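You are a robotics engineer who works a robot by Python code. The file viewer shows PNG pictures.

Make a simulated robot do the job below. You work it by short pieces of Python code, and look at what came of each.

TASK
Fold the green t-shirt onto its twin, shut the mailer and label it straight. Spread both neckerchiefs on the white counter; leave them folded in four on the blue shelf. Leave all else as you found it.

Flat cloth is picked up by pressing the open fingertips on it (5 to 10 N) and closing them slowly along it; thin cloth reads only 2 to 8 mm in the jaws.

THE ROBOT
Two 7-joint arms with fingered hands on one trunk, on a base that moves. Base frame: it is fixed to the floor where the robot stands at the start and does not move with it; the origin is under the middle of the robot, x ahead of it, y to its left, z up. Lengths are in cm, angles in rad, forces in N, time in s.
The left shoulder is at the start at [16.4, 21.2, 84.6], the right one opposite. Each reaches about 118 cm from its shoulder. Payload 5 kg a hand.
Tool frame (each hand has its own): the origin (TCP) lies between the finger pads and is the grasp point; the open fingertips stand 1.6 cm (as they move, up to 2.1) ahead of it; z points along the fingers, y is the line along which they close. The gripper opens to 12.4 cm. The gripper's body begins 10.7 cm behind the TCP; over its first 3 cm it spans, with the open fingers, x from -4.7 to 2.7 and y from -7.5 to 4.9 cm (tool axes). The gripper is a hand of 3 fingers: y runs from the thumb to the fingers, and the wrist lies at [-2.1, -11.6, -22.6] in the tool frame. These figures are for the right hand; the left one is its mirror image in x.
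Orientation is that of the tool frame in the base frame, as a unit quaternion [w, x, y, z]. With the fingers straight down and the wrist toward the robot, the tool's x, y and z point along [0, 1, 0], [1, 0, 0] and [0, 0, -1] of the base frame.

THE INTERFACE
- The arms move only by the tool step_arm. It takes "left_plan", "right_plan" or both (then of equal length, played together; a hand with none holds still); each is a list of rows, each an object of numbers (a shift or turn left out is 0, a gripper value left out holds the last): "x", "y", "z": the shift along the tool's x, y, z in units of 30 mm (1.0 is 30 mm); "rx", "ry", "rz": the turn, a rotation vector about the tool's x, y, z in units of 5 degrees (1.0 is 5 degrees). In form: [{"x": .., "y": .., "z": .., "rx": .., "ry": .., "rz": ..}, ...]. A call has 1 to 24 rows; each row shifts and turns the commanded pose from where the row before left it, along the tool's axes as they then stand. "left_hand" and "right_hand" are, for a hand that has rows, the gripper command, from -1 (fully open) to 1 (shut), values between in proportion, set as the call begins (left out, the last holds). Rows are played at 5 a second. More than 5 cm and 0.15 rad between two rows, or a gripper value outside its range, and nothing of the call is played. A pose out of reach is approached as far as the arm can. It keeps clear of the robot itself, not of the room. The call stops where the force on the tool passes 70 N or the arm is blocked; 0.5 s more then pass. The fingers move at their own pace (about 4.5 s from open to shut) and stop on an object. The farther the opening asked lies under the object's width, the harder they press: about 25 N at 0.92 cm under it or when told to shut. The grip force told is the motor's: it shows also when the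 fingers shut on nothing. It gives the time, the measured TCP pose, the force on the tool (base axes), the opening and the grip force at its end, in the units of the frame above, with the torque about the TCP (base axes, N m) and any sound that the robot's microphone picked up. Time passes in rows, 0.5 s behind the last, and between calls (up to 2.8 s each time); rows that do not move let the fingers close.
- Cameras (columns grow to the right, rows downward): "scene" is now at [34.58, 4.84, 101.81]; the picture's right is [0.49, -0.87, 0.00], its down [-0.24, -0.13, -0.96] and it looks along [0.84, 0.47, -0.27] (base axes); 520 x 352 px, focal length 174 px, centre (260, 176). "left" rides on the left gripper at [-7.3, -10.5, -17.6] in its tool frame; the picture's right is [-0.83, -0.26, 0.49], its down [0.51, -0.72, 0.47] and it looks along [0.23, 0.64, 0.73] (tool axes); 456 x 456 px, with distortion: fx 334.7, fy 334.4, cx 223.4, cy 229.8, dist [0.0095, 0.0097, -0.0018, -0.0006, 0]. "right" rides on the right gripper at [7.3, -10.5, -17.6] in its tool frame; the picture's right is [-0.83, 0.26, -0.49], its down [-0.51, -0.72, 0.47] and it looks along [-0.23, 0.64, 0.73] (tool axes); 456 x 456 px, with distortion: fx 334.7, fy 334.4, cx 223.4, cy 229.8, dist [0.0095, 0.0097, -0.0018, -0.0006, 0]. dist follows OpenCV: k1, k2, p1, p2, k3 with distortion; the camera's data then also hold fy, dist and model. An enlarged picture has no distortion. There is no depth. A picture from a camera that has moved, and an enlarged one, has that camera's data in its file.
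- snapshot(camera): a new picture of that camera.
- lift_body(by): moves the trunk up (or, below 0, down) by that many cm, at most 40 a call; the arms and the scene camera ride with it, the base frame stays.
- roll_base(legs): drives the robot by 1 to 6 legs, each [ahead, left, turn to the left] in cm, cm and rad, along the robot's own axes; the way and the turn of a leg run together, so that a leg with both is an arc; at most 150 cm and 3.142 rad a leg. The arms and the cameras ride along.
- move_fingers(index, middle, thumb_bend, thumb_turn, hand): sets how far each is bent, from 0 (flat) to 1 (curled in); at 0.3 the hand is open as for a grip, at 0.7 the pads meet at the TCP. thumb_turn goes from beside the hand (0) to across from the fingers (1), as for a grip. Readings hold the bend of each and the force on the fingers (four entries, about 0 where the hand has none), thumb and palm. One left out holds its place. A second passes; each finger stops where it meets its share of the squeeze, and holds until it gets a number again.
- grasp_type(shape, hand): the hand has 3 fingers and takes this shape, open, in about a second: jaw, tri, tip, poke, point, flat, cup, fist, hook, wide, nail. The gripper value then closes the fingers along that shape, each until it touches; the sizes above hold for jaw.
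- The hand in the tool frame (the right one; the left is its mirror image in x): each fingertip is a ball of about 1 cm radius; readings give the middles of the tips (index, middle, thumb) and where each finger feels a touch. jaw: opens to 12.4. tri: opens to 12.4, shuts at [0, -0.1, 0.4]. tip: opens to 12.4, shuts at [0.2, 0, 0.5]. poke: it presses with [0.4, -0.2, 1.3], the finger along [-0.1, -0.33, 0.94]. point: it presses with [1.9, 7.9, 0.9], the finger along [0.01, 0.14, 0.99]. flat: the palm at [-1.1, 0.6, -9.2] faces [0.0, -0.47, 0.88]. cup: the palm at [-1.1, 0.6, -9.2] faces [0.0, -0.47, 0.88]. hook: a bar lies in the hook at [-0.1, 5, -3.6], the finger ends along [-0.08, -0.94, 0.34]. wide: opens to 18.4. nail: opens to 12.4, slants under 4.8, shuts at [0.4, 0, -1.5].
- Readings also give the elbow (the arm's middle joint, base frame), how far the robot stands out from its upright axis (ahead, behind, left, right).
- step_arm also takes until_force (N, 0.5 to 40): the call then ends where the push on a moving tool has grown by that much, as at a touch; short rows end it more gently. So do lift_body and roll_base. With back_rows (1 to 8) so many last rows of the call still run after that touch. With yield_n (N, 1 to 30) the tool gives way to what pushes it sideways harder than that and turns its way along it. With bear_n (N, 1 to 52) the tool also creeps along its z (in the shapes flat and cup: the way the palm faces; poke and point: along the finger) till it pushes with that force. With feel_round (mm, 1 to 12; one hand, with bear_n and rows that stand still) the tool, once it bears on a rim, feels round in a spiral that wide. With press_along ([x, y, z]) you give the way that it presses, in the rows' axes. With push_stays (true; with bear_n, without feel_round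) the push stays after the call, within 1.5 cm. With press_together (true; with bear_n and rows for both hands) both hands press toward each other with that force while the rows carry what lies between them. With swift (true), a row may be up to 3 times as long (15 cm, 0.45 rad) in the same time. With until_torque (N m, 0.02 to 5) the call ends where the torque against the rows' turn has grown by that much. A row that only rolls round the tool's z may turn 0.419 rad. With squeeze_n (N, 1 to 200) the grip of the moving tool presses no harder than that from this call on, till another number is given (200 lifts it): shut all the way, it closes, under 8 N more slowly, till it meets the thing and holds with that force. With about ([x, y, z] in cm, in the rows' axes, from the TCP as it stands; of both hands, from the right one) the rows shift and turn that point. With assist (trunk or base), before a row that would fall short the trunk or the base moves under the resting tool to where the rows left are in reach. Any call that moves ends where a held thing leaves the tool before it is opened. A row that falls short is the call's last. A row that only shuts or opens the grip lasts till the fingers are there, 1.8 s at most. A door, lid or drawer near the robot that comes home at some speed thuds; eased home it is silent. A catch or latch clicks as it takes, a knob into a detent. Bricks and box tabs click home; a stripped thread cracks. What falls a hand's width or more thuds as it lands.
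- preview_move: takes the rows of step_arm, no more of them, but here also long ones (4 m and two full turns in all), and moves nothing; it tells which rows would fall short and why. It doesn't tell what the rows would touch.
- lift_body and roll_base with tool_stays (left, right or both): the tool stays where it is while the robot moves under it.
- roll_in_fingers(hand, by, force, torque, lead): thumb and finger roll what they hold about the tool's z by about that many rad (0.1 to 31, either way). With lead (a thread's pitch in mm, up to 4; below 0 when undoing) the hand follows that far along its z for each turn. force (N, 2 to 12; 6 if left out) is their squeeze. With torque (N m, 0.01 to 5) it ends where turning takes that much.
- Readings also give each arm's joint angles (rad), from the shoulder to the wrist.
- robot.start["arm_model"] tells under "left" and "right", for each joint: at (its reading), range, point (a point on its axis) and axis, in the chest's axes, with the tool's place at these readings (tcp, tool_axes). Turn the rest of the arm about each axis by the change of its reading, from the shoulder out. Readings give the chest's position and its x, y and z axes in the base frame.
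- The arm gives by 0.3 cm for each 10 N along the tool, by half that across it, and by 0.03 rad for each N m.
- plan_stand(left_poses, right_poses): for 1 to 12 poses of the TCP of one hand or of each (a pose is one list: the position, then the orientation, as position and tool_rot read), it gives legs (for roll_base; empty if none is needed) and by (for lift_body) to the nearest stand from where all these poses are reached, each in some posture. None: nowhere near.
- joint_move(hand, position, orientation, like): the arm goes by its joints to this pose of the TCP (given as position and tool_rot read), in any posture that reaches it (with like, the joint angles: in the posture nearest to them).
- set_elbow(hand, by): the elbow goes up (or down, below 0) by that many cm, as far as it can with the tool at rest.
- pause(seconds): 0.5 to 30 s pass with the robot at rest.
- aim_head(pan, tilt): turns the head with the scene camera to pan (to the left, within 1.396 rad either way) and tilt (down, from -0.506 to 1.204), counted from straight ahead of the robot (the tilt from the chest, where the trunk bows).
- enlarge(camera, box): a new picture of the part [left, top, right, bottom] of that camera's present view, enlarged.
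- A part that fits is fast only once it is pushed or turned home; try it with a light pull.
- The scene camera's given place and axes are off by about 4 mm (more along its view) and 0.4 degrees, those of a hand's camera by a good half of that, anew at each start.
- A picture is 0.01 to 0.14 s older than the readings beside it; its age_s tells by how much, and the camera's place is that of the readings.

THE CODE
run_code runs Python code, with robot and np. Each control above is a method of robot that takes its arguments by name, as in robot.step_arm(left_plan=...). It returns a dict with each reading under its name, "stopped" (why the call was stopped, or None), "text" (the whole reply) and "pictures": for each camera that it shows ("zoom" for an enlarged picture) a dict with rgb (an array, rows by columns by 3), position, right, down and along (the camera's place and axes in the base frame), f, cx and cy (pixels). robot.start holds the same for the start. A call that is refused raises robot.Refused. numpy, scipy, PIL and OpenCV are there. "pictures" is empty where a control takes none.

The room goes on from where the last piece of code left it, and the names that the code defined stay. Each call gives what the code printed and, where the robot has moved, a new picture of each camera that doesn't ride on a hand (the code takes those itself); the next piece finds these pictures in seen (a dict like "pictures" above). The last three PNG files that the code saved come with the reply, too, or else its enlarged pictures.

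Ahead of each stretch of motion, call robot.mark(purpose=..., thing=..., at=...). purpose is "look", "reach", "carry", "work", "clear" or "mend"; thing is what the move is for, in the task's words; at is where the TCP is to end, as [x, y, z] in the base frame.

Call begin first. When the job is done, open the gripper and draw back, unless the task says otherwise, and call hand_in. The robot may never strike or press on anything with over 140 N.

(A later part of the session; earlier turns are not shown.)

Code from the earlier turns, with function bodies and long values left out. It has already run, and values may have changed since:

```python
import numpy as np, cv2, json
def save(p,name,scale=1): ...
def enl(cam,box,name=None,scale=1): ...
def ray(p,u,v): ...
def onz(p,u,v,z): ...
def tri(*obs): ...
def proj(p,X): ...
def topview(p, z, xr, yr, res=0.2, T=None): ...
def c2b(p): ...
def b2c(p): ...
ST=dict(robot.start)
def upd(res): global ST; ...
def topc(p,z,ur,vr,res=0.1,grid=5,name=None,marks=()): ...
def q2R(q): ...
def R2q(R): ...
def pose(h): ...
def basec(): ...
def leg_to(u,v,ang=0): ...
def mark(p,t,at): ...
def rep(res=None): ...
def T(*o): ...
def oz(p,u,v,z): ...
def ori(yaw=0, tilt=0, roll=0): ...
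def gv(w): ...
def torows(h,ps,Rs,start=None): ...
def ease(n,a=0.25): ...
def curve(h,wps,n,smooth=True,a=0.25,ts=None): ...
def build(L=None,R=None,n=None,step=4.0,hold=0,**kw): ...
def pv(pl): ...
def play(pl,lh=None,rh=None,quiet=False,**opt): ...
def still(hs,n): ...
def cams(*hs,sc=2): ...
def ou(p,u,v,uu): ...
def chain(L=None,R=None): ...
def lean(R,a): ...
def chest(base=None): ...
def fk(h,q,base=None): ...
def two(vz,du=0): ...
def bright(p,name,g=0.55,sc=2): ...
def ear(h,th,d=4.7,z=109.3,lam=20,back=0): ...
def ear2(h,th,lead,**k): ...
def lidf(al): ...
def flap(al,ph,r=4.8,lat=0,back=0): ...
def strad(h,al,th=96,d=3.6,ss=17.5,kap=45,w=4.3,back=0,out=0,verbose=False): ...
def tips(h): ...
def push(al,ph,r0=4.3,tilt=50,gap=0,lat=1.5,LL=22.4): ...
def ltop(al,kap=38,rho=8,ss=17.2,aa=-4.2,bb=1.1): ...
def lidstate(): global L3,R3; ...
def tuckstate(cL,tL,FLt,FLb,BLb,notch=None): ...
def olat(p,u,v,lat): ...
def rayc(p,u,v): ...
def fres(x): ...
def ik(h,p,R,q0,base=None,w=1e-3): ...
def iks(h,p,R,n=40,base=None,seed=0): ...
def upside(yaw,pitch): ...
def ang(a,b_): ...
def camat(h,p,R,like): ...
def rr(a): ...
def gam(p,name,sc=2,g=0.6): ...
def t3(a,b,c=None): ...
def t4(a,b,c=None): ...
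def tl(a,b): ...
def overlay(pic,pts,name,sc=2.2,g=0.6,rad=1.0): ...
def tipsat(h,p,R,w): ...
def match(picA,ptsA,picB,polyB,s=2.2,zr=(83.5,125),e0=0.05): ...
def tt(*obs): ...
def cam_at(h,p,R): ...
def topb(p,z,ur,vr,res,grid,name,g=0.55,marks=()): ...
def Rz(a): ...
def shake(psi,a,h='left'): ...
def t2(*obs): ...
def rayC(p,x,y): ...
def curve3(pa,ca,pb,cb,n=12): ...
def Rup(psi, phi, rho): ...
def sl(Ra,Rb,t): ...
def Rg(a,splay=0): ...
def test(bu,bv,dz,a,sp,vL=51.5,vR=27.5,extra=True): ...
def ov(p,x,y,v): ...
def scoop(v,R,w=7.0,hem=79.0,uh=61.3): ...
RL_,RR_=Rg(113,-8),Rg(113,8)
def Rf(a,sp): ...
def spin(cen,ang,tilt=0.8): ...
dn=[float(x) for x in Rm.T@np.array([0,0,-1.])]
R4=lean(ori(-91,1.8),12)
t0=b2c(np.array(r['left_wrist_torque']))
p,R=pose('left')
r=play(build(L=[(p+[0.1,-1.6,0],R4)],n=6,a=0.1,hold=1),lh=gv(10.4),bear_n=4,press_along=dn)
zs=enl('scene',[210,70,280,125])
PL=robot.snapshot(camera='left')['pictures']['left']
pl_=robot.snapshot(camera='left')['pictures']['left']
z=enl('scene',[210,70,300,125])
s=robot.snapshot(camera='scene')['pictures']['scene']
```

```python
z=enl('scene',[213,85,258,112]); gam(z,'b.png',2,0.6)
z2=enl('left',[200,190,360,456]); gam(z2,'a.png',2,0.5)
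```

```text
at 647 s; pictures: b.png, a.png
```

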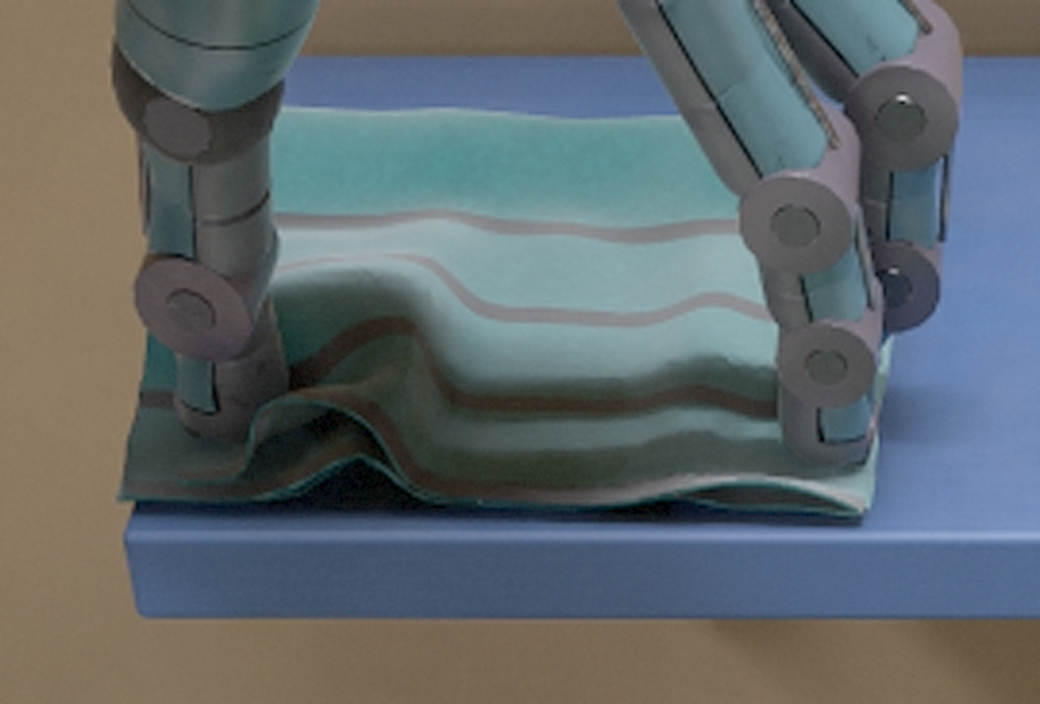

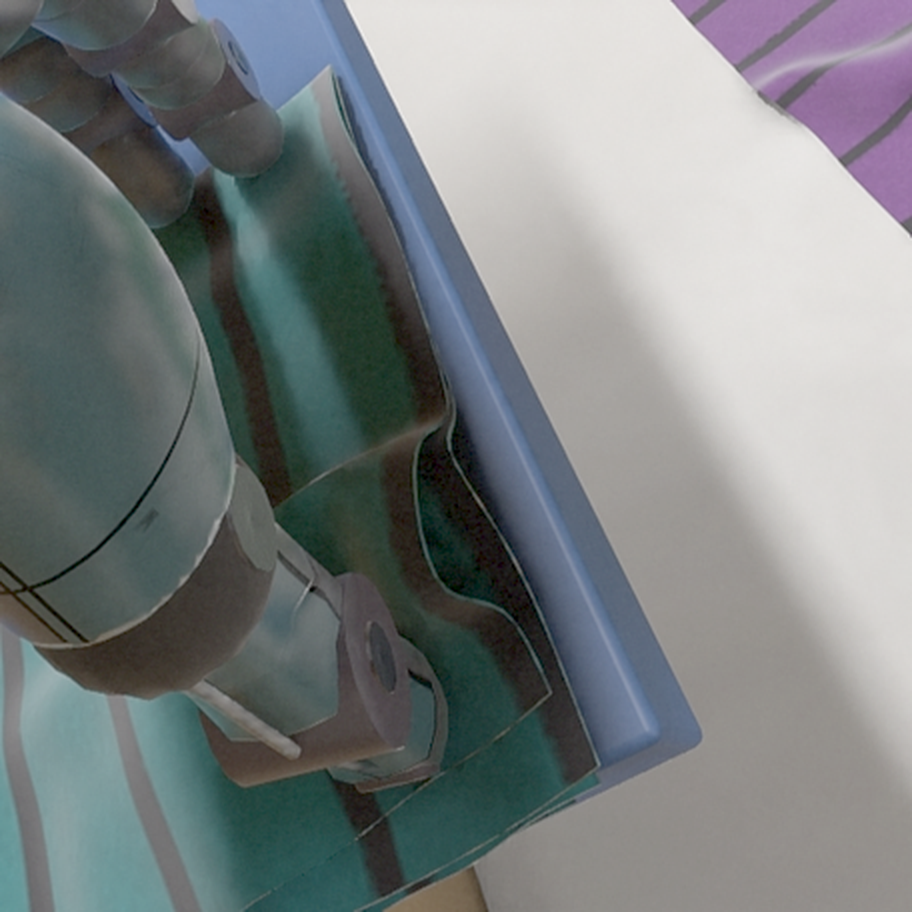

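```python
print([k for k in ST.keys() if k.startswith('left')])
def tq(h): 
    k=[k for k in ST if k.startswith(h) and 'torque' in k][0]; return b2c(ST[k])
print(tq('left'), tq('left')-t0)
p,R=pose('left')
R1=lean(ori(-91,1.0),12)
mark('work','teal neckerchief',p)
pl=build(L=[(p,R1)],n=2,hold=4)
r=play(pl,bear_n=6,press_along=dn)
print(tq('left')-t0); print(tips('left'))
```

```text
['left_position', 'left_tool_rot', 'left_contact_force', 'left_wrist_torque', 'left_width', 'left_grip_force', 'left_shape', 'left_bend', 'left_finger forces', 'left_fingertips', 'left_joint angles', 'left_elbow', "left joints allow a turn about the tool's z of", 'left_mean force', 'left hand out of reach, approached as far as the arm can', 'left_touch']
[ 0.61 -0.14  0.15] [0.23 0.04 0.02]
  > left joints allow a turn about the tool's z of: [0.524, -3.84]
left p [105.7   22.13 118.08] y [-0.03 -1.    0.02] z [ 0.21 -0.03 -0.98] F [-1.61 -2.56  5.6 ] w 9.49 g 0.0 ff [0.1, 0.0, 0.0, 0.1, 0.0, 0.0]
right p [77.95  1.57 96.03] y [ 1.  0. -0.] z [-0.  0. -1.] F [-0.2  -0.68 -0.1 ] w 4.58 g 0.1 ff [0.1, 0.0, 0.0, 0.0, 0.0, 0.0]
t 648.8 base [15.59 11.5  -0.  ]
[-0.02  0.01 -0.01]
[[104.86  16.31 117.51]
 [107.18  16.65 118.02]
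 [106.04  28.1  117.67]]
at 649 s; pictures: scene
```

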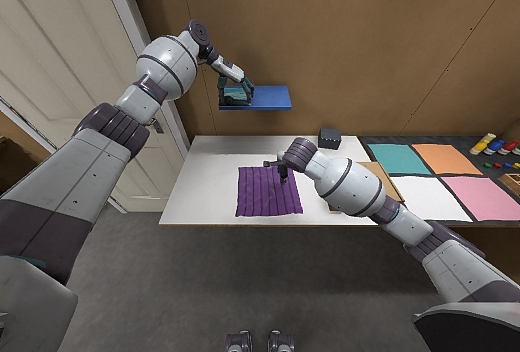

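```python
p,R=pose('left')
R1=lean(ori(-91,0.7),12)
tgt=p+np.array([0,-0.7,0])
mark('work','teal neckerchief',tgt)
pl=build(L=[(tgt,R1)],n=4,hold=3)
r=play(pl,lh=gv(11.7),bear_n=6,press_along=dn)
print(tq('left')-t0); print(tips('left'))
z=enl('scene',[213,85,258,112]); gam(z,'b.png',2,0.6)
z2=enl('left',[200,190,360,456]); gam(z2,'a.png',2,0.5)
```

```text
> left joints allow a turn about the tool's z of: [0.524, -3.84]
left p [105.61  21.35 118.11] y [-0.02 -1.    0.01] z [ 0.2  -0.01 -0.98] F [-2.17 -2.09  7.8 ] w 11.58 g 1.3 ff [0.0, 0.0, 0.0, 0.0, 0.0, 0.1]
right p [77.91  1.54 96.02] y [ 1.  0. -0.] z [-0.  0. -1.] F [ 0.06 -0.58 -0.1 ] w 4.58 g 0.0 ff [0.0, 0.0, 0.1, 0.0, 0.0, 0.0]
t 650.7 base [15.59 11.5  -0.  ]
[-0.21  0.05 -0.05]
[[104.82  14.91 117.45]
 [107.18  14.79 117.99]
 [105.89  27.8  117.73]]
at 651 s; pictures: scene, b.png, a.png
```

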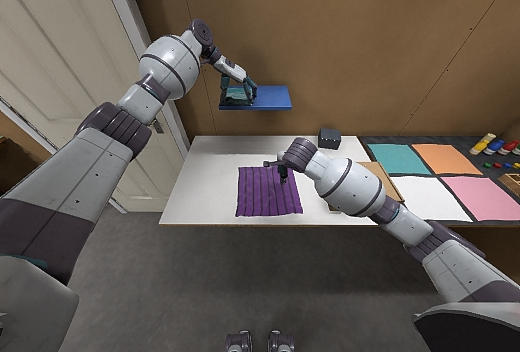

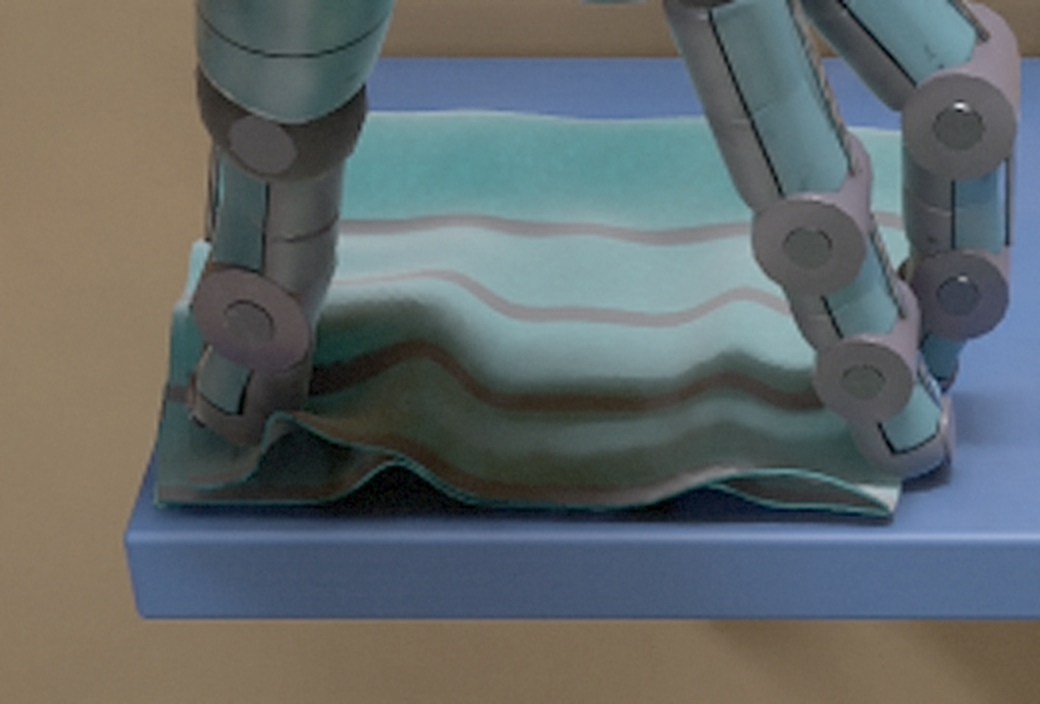

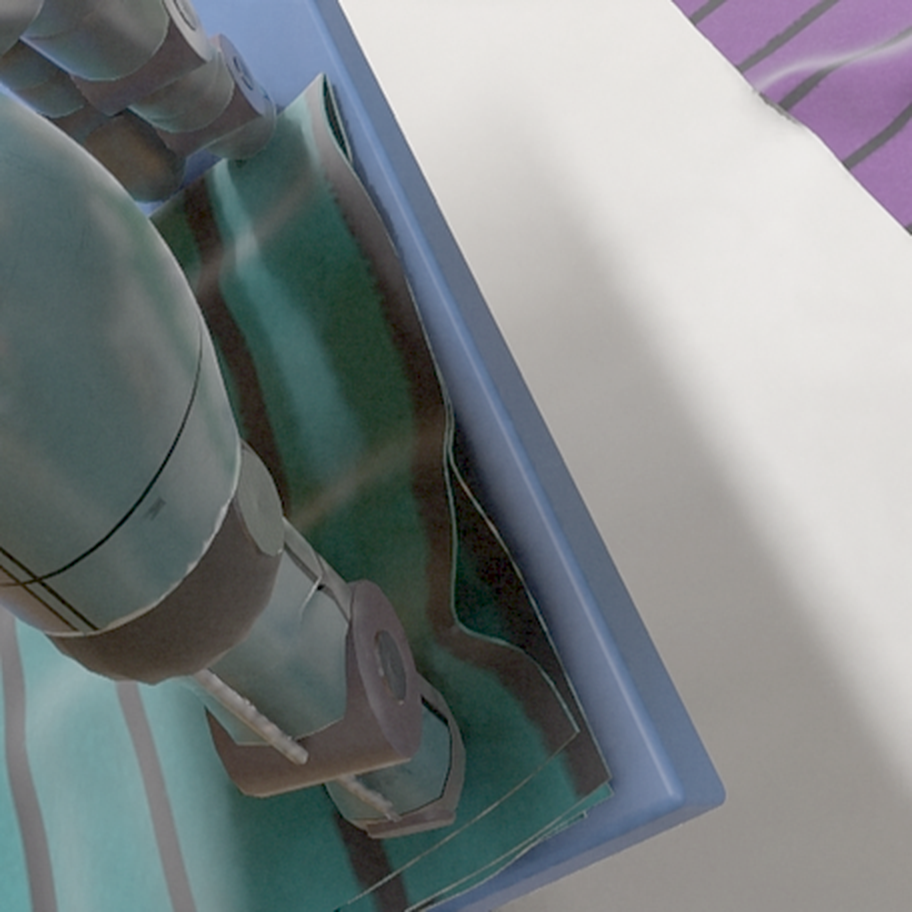

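```python
p,R=pose('left')
w=[(p+np.array([-0.5,0,3.0]),R),(np.array([99.5,21.0,124.0]),lean(ori(-80,0.7),10))]
mark('clear','teal neckerchief',w[-1][0])
pl=build(L=w,step=2.5)
r=play(pl)
z=enl('scene',[213,82,263,112]); gam(z,'b.png',2,0.6)
pl_=robot.snapshot(camera='left')['pictures']['left']; gam(pl_,'a.png',2,0.6)
zp=enl('scene',[225,155,320,235]); topb(zp,84.3,(58,102),(-14,30),0.05,5,'c.png',g=0.8)
```

```text
> left joints allow a turn about the tool's z of: [1.92, -3.84]
left p [ 99.63  21.03 123.5 ] y [ 0.17 -0.99  0.04] z [ 0.18 -0.01 -0.98] F [-1.09 -2.14 -0.8 ] w 11.7 g 0.0 ff [0.1, 0.1, 0.0, 0.0, 0.0, 0.1]
right p [78.03  1.57 96.05] y [ 1.  0. -0.] z [-0.  0. -1.] F [ 0.24 -0.44 -0.3 ] w 4.58 g 0.0 ff [0.1, 0.1, 0.1, 0.0, 0.0, 0.0]
t 652.9 base [15.6  11.49 -0.  ]
at 653 s; pictures: scene, b.png, a.png, c.png
```

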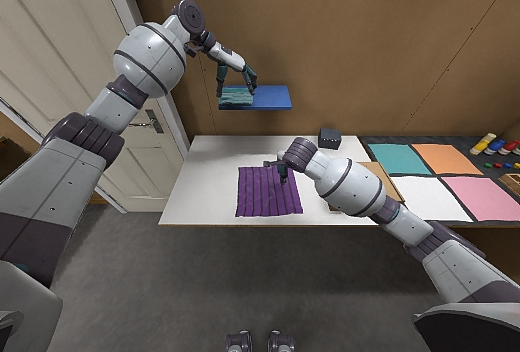

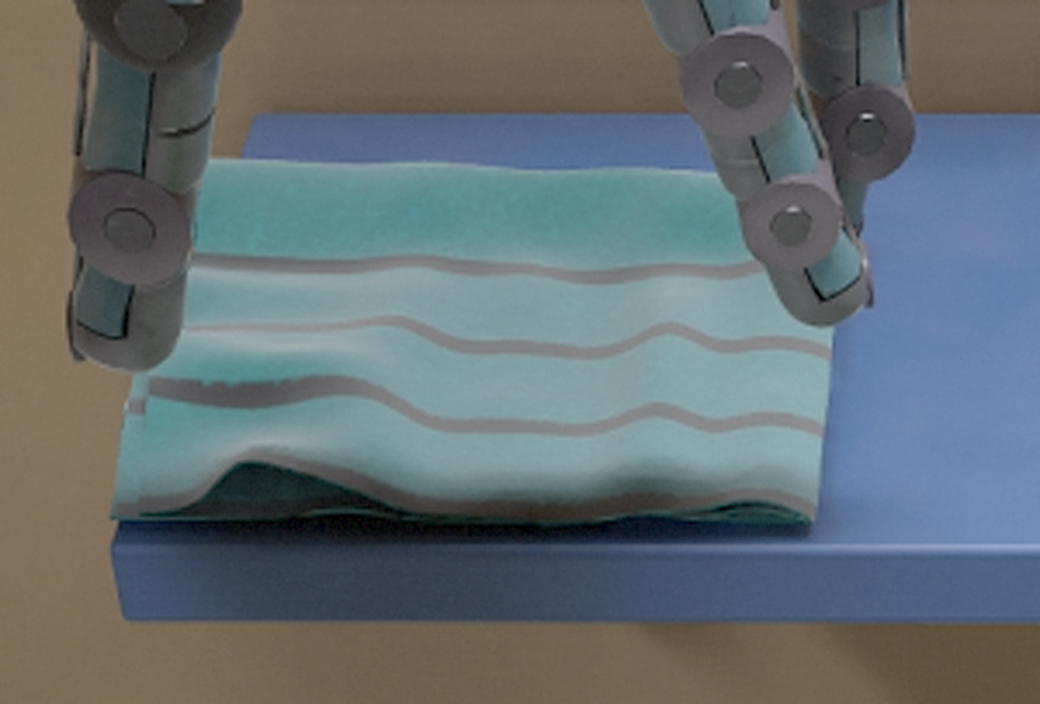

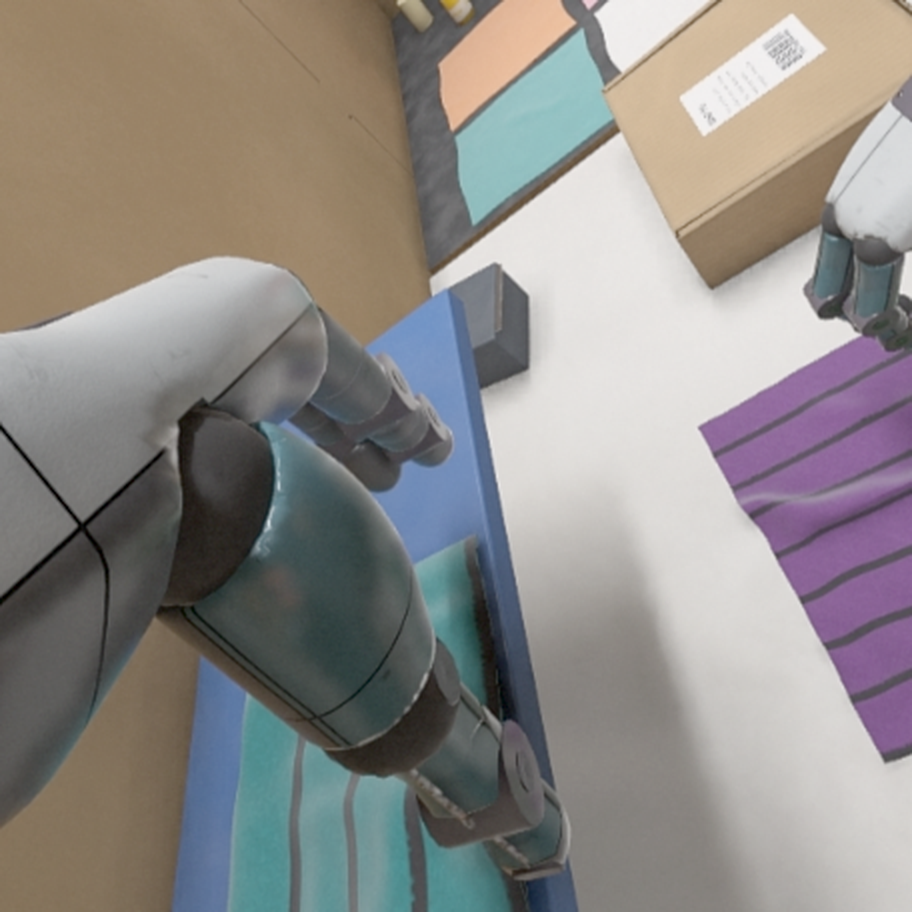

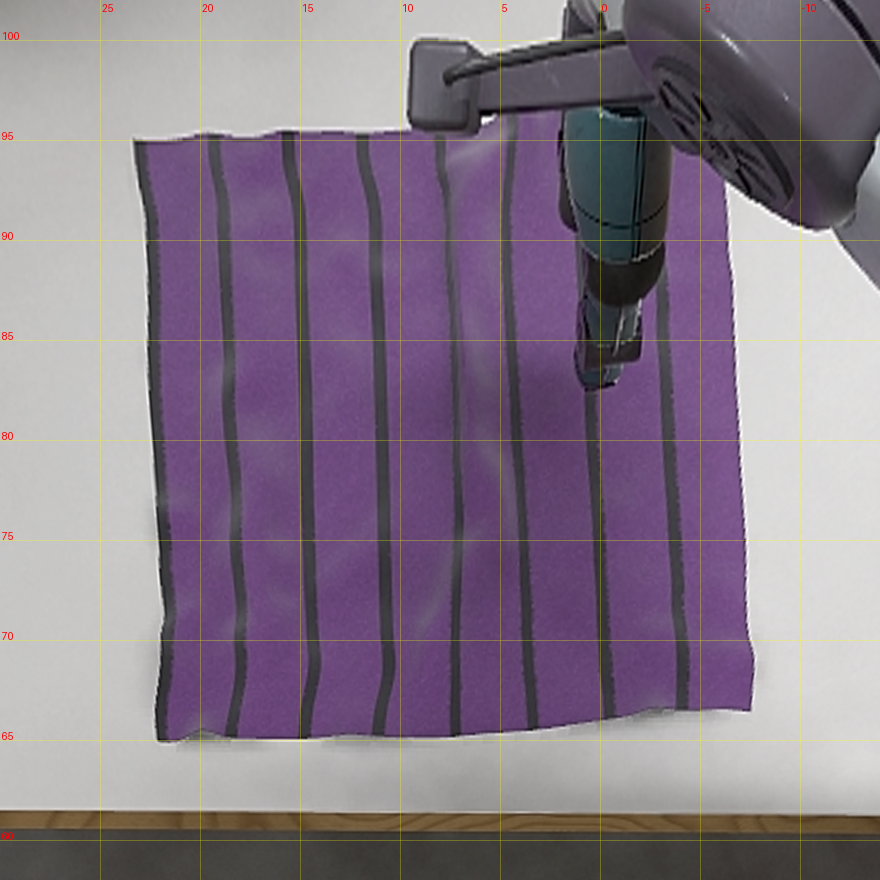

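```python
Rd=ori(0,1.3)
pr,Rr=pose('right')
L=[(np.array([90.5,20.8,119.0]),lean(ori(-55,1),6)),(np.array([78.5,19.2,99.0]),ori(-10,1.3)),(np.array([74.0,18.4,87.2]),Rd)]
Rw=[(np.array([77.0,-1.0,94.5]),Rd),(np.array([76.0,-3.2,91.0]),Rd),(np.array([75.4,-3.8,87.2]),Rd)]
mark('reach','purple neckerchief',L[-1][0])
pl=build(L=L,R=Rw,step=3.5,hold=1)
pv(pl)
```

```text
preview 21 rows: every row is in reach
left fingertips at the last pose, as now bent (base frame): [[65.9, 49.5, 86.8], [65.0, 51.8, 86.9], [53.3, 44.6, 86.8]]
right fingertips at the last pose, as now bent (base frame): [[72.7, 30.1, 86.8], [73.7, 27.9, 86.7], [67.0, 26.6, 86.8]]
at 653 s; pictures: scene
```

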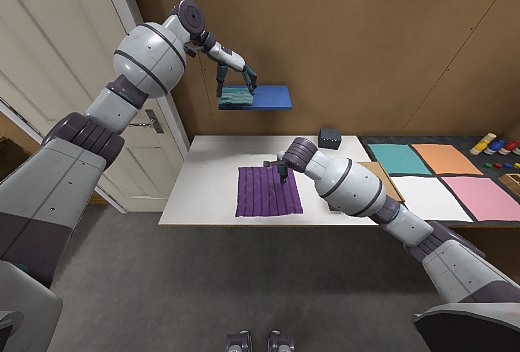

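```python
r=play(pl,lh=gv(2.6),rh=gv(2.6))
T0={h:tq(h) for h in('left','right')}; F0={h:b2c(ST[h+'_contact_force']) for h in('left','right')}
print(tips('left'),tips('right'))
L=[(np.array([74.0,18.4,86.0]),Rd)]; Rw=[(np.array([75.4,-3.8,86.0]),Rd)]
pl=build(L=L,R=Rw,n=2,hold=5)
r=play(pl,bear_n=6)
for h in T0: print(h,tq(h)-T0[h],b2c(ST[h+'_contact_force'])-F0[h])
print(tips('left'),tips('right'))
```

```text
> left joints allow a turn about the tool's z of: [4.363, -0.873]
  > right joints allow a turn about the tool's z of: [1.222, -4.189]
left p [73.88 18.34 87.28] y [1.   0.   0.02] z [ 0.02 -0.01 -1.  ] F [0.24 0.77 0.3 ] w 2.53 g 0.1 ff [0.0, 0.1, 0.0, 0.0, 0.1, 0.1]
right p [75.32 -3.74 87.12] y [1.   0.   0.03] z [ 0.03  0.   -1.  ] F [ 0.3 -0.8  0.1] w 2.45 g 0.0 ff [0.0, 0.0, 0.0, 0.0, 0.0, 0.0]
t 657.6 base [15.59 11.5  -0.  ]
[[76.21 17.44 86.8 ]
 [76.23 19.83 86.79]
 [71.47 18.38 86.88]] [[77.64 -2.91 86.68]
 [77.57 -5.34 86.66]
 [72.92 -3.71 86.67]]
  > left joints allow a turn about the tool's z of: [4.189, -0.873]
  > right joints allow a turn about the tool's z of: [1.047, -4.189]
left p [73.95 18.33 85.78] y [1.   0.   0.02] z [ 0.02 -0.   -1.  ] F [-0.02 -0.76  4.  ] w 2.74 g 0.0 ff [0.1, 0.0, 0.0, 0.0, 1.7, 0.0]
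right p [75.47 -3.84 85.49] y [1.   0.   0.01] z [ 0.01 -0.   -1.  ] F [ 0.23 -0.22  5.3 ] w 2.43 g 0.0 ff [0.0, 0.0, 0.0, 0.0, 5.4, 0.0]
t 659.5 base [15.6  11.49 -0.  ]
left [0.03 0.02 0.04] [-0.26 -1.53  3.7 ]
right [ 0.02  0.09 -0.03] [-0.06  0.58  5.2 ]
[[76.29 17.44 85.31]
 [76.3  19.83 85.32]
 [71.65 18.32 85.45]] [[77.66 -3.02 85.03]
 [77.72 -5.44 85.02]
 [73.06 -3.81 85.07]]
at 660 s; pictures: scene
```

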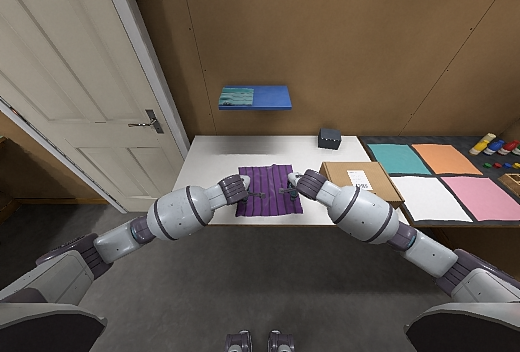

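```python
pL,_=pose('left'); pR,_=pose('right')
L=[(np.array([65.3,19.0,pL[2]]),Rd)]; Rw=[(np.array([65.3,-3.9,pR[2]]),Rd)]
mark('work','purple neckerchief',L[-1][0])
pl=build(L=L,R=Rw,n=11,hold=1)
r=play(pl,bear_n=7)
a,b=cams('left','right')
zp=enl('scene',[225,165,320,245]); gam(zp,'c.png',2,0.8)
```

```text
> left joints allow a turn about the tool's z of: [4.712, -0.698]
  > right joints allow a turn about the tool's z of: [0.873, -4.538]
left p [65.48 19.02 85.66] y [ 1.   -0.01  0.02] z [ 0.02 -0.   -1.  ] F [2.17 0.65 6.7 ] w 2.1 g 0.5 ff [0.0, 0.0, 0.0, 0.1, 4.2, 0.1]
right p [65.36 -3.87 85.56] y [1.   0.   0.02] z [ 0.02  0.   -1.  ] F [ 1.15 -0.86  5.6 ] w 2.53 g 0.0 ff [0.1, 0.0, 0.0, 0.0, 5.3, 0.1]
t 662.4 base [15.59 11.5  -0.  ]
at 663 s; pictures: scene, left.png, right.png, c.png
```

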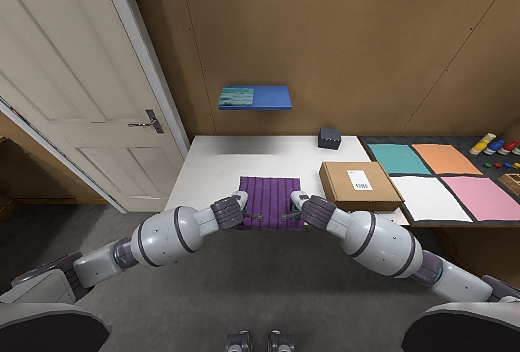

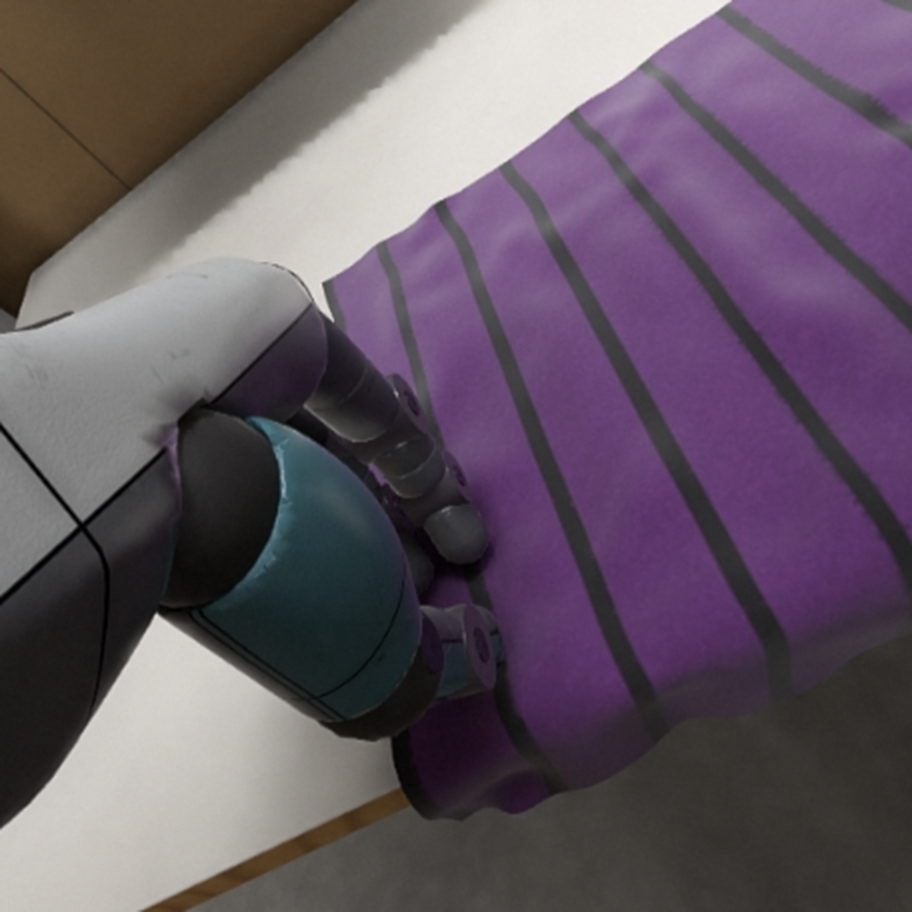

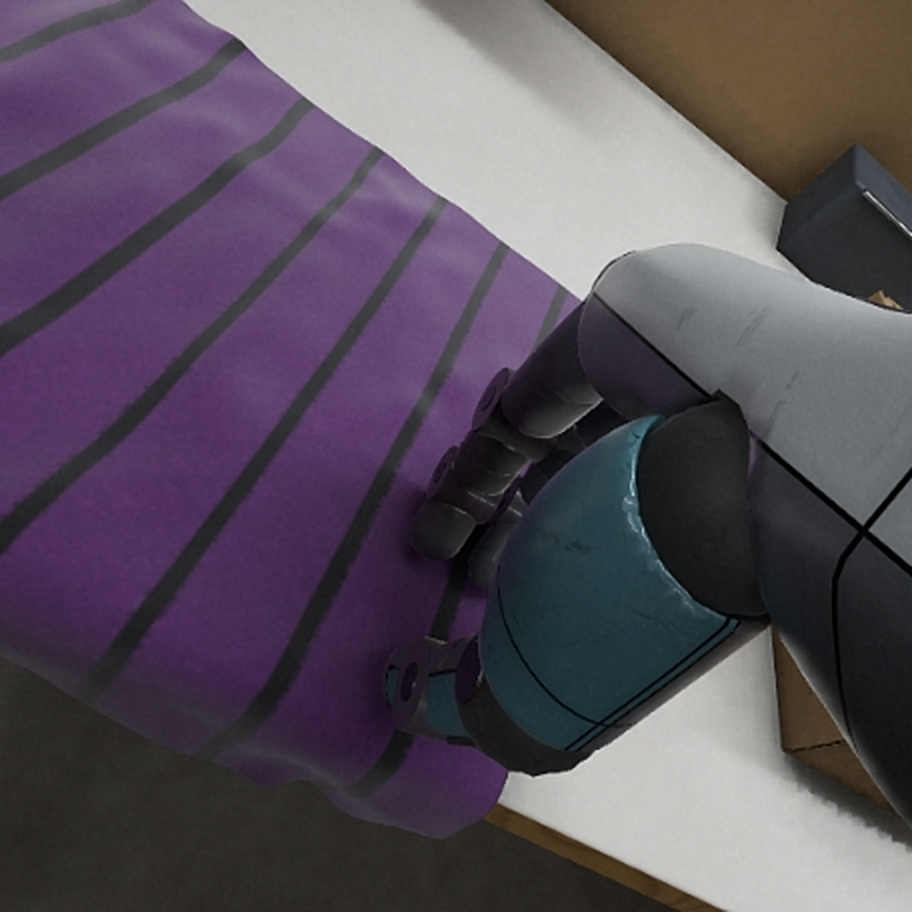

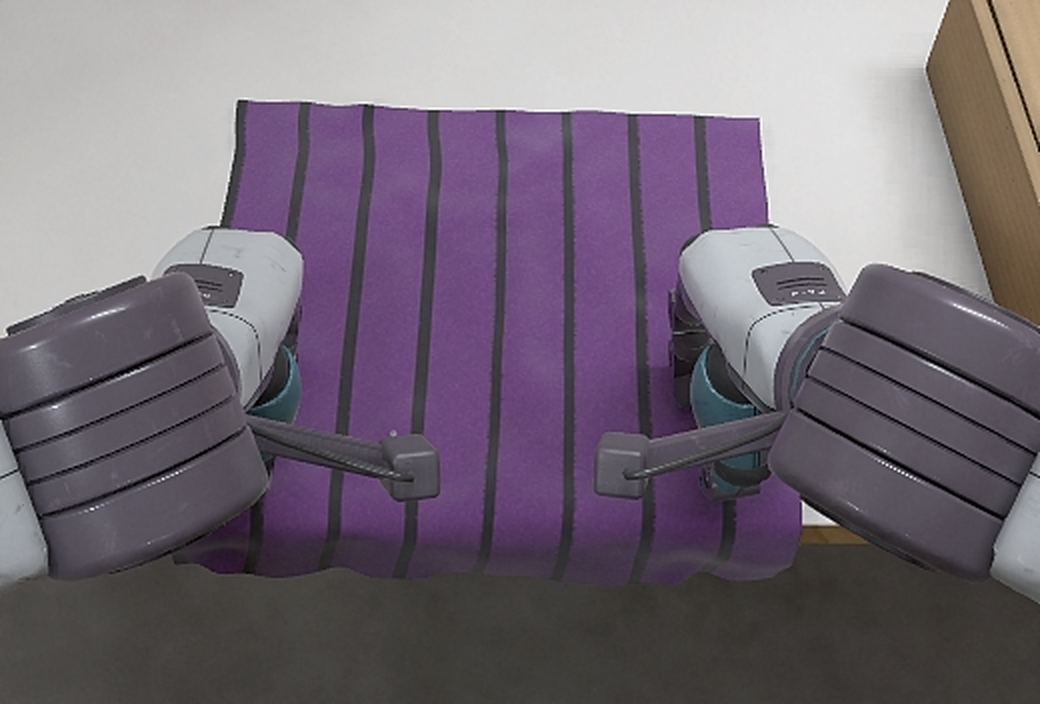

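```python
print(zp['rgb'].shape)
for n,(x,y) in dict(FL=(238,100),FR=(759,118),mid=(500,110)).items(): print(n,oz(zp,x/2,y/2,84.3))
print('edge', oz(zp,803/2,527/2,84.2), oz(zp,900/2,527/2,84.2))
print('left cam FL',oz(a,323/2,283/2,84.3),'left edge at counter edge',oz(a,397/2,785/2,84.2), 'right',oz(b,500/2,800/2,84.2))
topb(zp,84.3,(50,92),(-14,30),0.05,5,'c.png',g=0.8)
```

```text
(352, 520, 3)
FL [88.27 21.61 84.3 ]
FR [86.81 -9.12 84.3 ]
mid [87.45  6.08 84.3 ]
edge [61.19 -7.35 84.2 ] [ 61.19 -11.99  84.2 ]
left cam FL [88.57 21.31 84.3 ] left edge at counter edge [61.51 22.97 84.2 ] right [60.85 -7.77 84.2 ]
at 663 s; pictures: c.png
```

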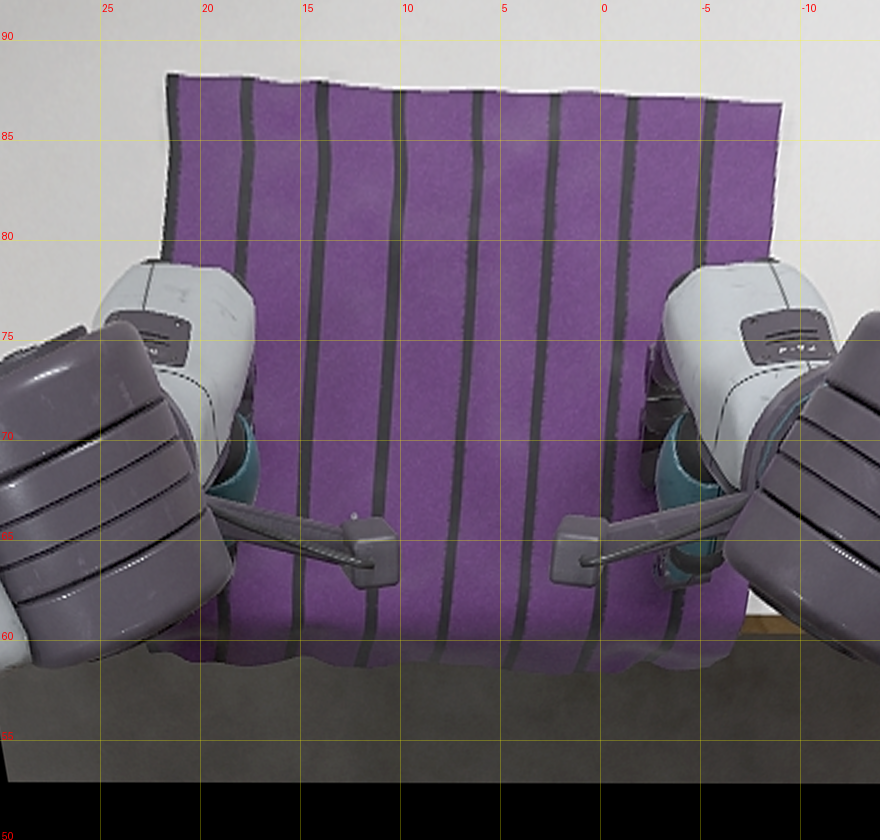

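```python
pL,_=pose('left'); pR,_=pose('right')
L=[(np.array([pL[0]-2.1,19.0,pL[2]]),ori(1,0.0))]; Rw=[(np.array([pR[0]-0.6,-3.9,pR[2]]),ori(1,0.8))]
mark('work','purple neckerchief',L[-1][0])
pl=build(L=L,R=Rw,n=4,hold=1)
r=play(pl,bear_n=7)
a,b=cams('left','right')
zp=enl('scene',[225,165,320,245]); topb(zp,84.3,(50,92),(-14,30),0.05,5,'c.png',g=0.8)
```

```text
> left joints allow a turn about the tool's z of: [4.712, -0.698]
  > right joints allow a turn about the tool's z of: [0.873, -4.538]
left p [63.38 19.04 85.63] y [1.   0.01 0.01] z [ 0.01  0.   -1.  ] F [2.84 0.68 9.3 ] w 2.09 g 0.7 ff [3.1, 0.0, 0.0, 0.1, 3.8, 0.0]
right p [64.78 -3.95 85.5 ] y [1.   0.01 0.02] z [ 0.02  0.   -1.  ] F [ 2.29 -0.28  6.3 ] w 2.53 g 0.0 ff [0.0, 0.0, 0.1, 0.0, 5.9, 0.0]
t 664.7 base [15.59 11.5  -0.  ]
at 665 s; pictures: scene, left.png, right.png, c.png
```

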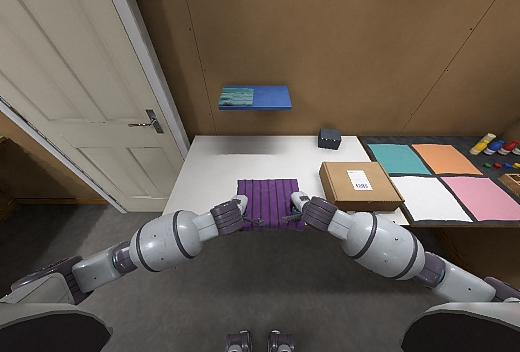

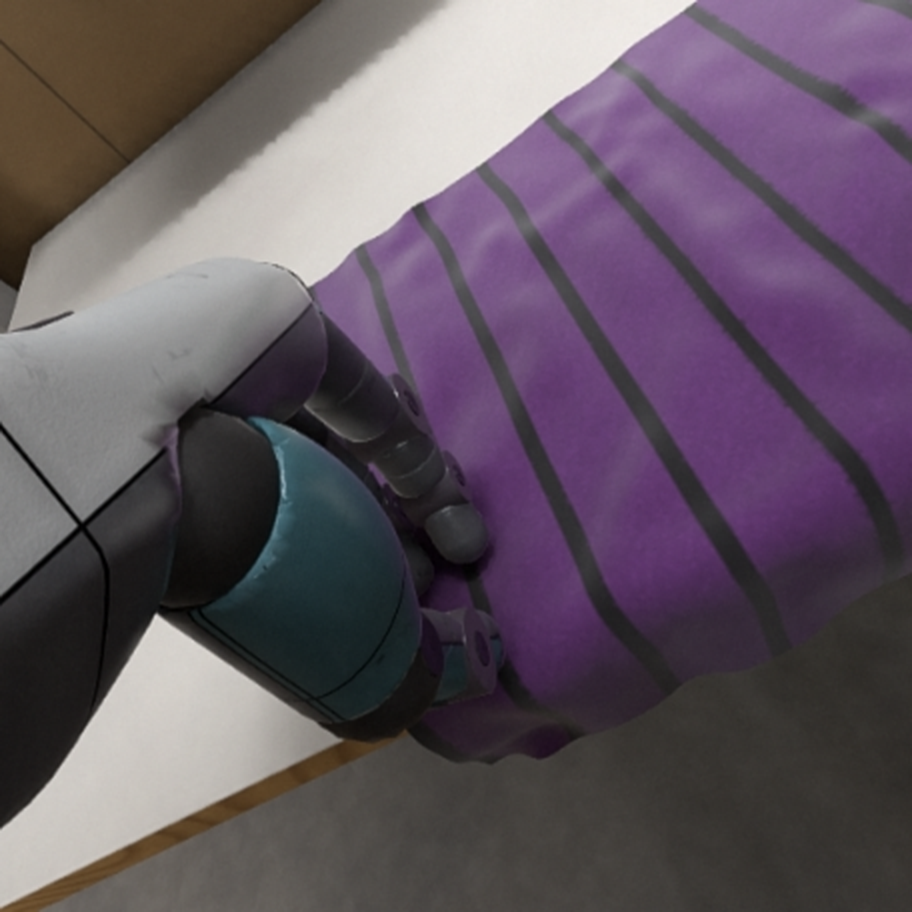

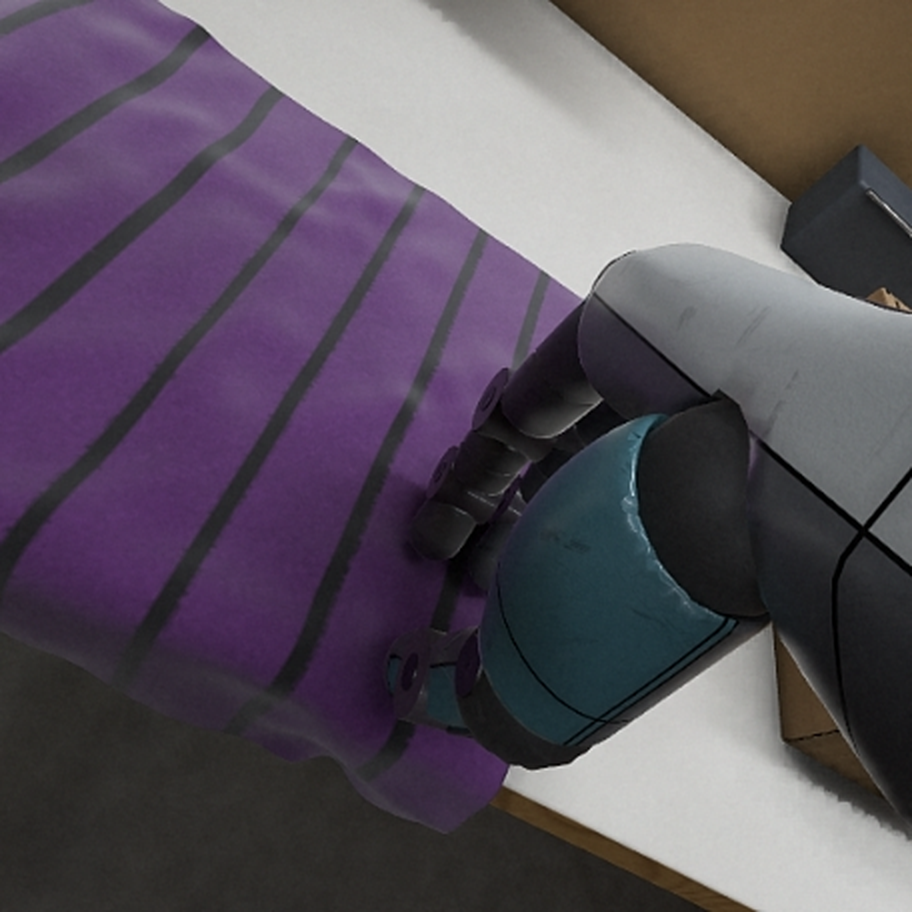

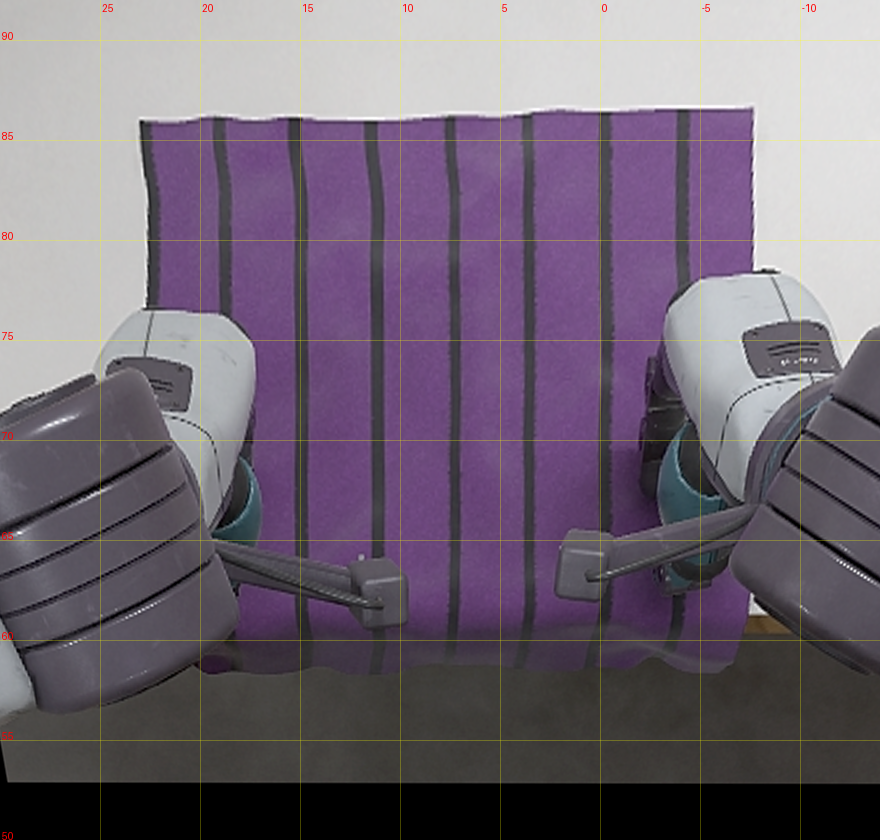

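```python
pL,RLc=pose('left'); pR,RRc=pose('right')
vL,vR=20.0,-5.0
mark('reach','purple neckerchief',[52.5,vL,82.5])
pl=build(L=[(pL+[0,0,2.5],RLc)],R=[(pR+[0,0,2.5],RRc)],n=2)
r=play(pl,quiet=True)
wl=scoop(vL,RL_); wr=scoop(vR,RR_)
print(wl[0][0],wr[0][0])
L=[(np.array([60.5,19.5,92.5]),Rg(28,-2)),(np.array([54,vL,88.5]),Rg(55,-4)),(np.array([52.5,vL+0.3,82.5]),Rg(80,-6))]
Rw=[(np.array([61,-4.5,92.5]),Rg(28,2)),(np.array([54,vR,88.5]),Rg(55,4)),(np.array([52.5,vR-0.3,82.5]),Rg(80,6))]
pl=build(L=L,R=Rw,step=3.0)
pv(pl)
chain(L=L+wl,R=Rw+wr)
```

```text
[54.86 20.3  81.08] [54.86 -5.3  81.08]
preview 13 rows: every row is in reach
left fingertips at the last pose, as now bent (base frame): [[40.4, 39.8, 84.6], [39.6, 42.0, 84.7], [39.1, 40.3, 80.2]]
right fingertips at the last pose, as now bent (base frame): [[50.3, 18.1, 84.6], [51.5, 16.1, 84.7], [49.9, 16.9, 80.0]]
every row is in reach
left fingertips at the last pose, as now bent (base frame): [[44.0, 41.6, 87.8], [43.3, 43.9, 87.9], [45.2, 42.9, 83.6]]
right fingertips at the last pose, as now bent (base frame): [[54.0, 19.7, 87.8], [55.3, 17.7, 87.9], [55.9, 20.0, 83.4]]
at 666 s; pictures: scene
```

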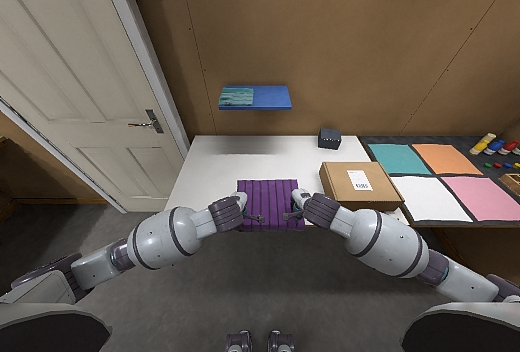

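```python
pl=build(L=L+[wl[0]],R=Rw+[wr[0]],step=3.0,hold=1)
r=play(pl,lh=gv(7),rh=gv(7))
a,b=cams('left','right')
print(tips('left'),tips('right'))
```

```text
> left joints allow a turn about the tool's z of: [2.618, -0.524]
  > right joints allow a turn about the tool's z of: [0.524, -2.967]
left p [54.79 20.27 81.05] y [-0.38  0.05  0.92] z [ 0.91 -0.13  0.38] F [-2.29  2.92  2.  ] w 6.72 g 0.1 ff [0.0, 0.0, 0.0, 0.0, 0.0, 0.0]
right p [54.81 -5.33 81.07] y [-0.38 -0.05  0.92] z [0.91 0.13 0.38] F [-0.83 -0.61  1.1 ] w 6.78 g 0.0 ff [0.0, 0.0, 0.0, 0.1, 0.0, 0.1]
t 671.1 base [15.59 11.5  -0.  ]
[[53.3  19.54 85.45]
 [53.75 21.98 85.4 ]
 [56.81 20.01 76.9 ]] [[53.41 -4.62 85.27]
 [53.8  -7.01 85.28]
 [56.9  -5.   77.  ]]
at 671 s; pictures: scene, left.png, right.png
```

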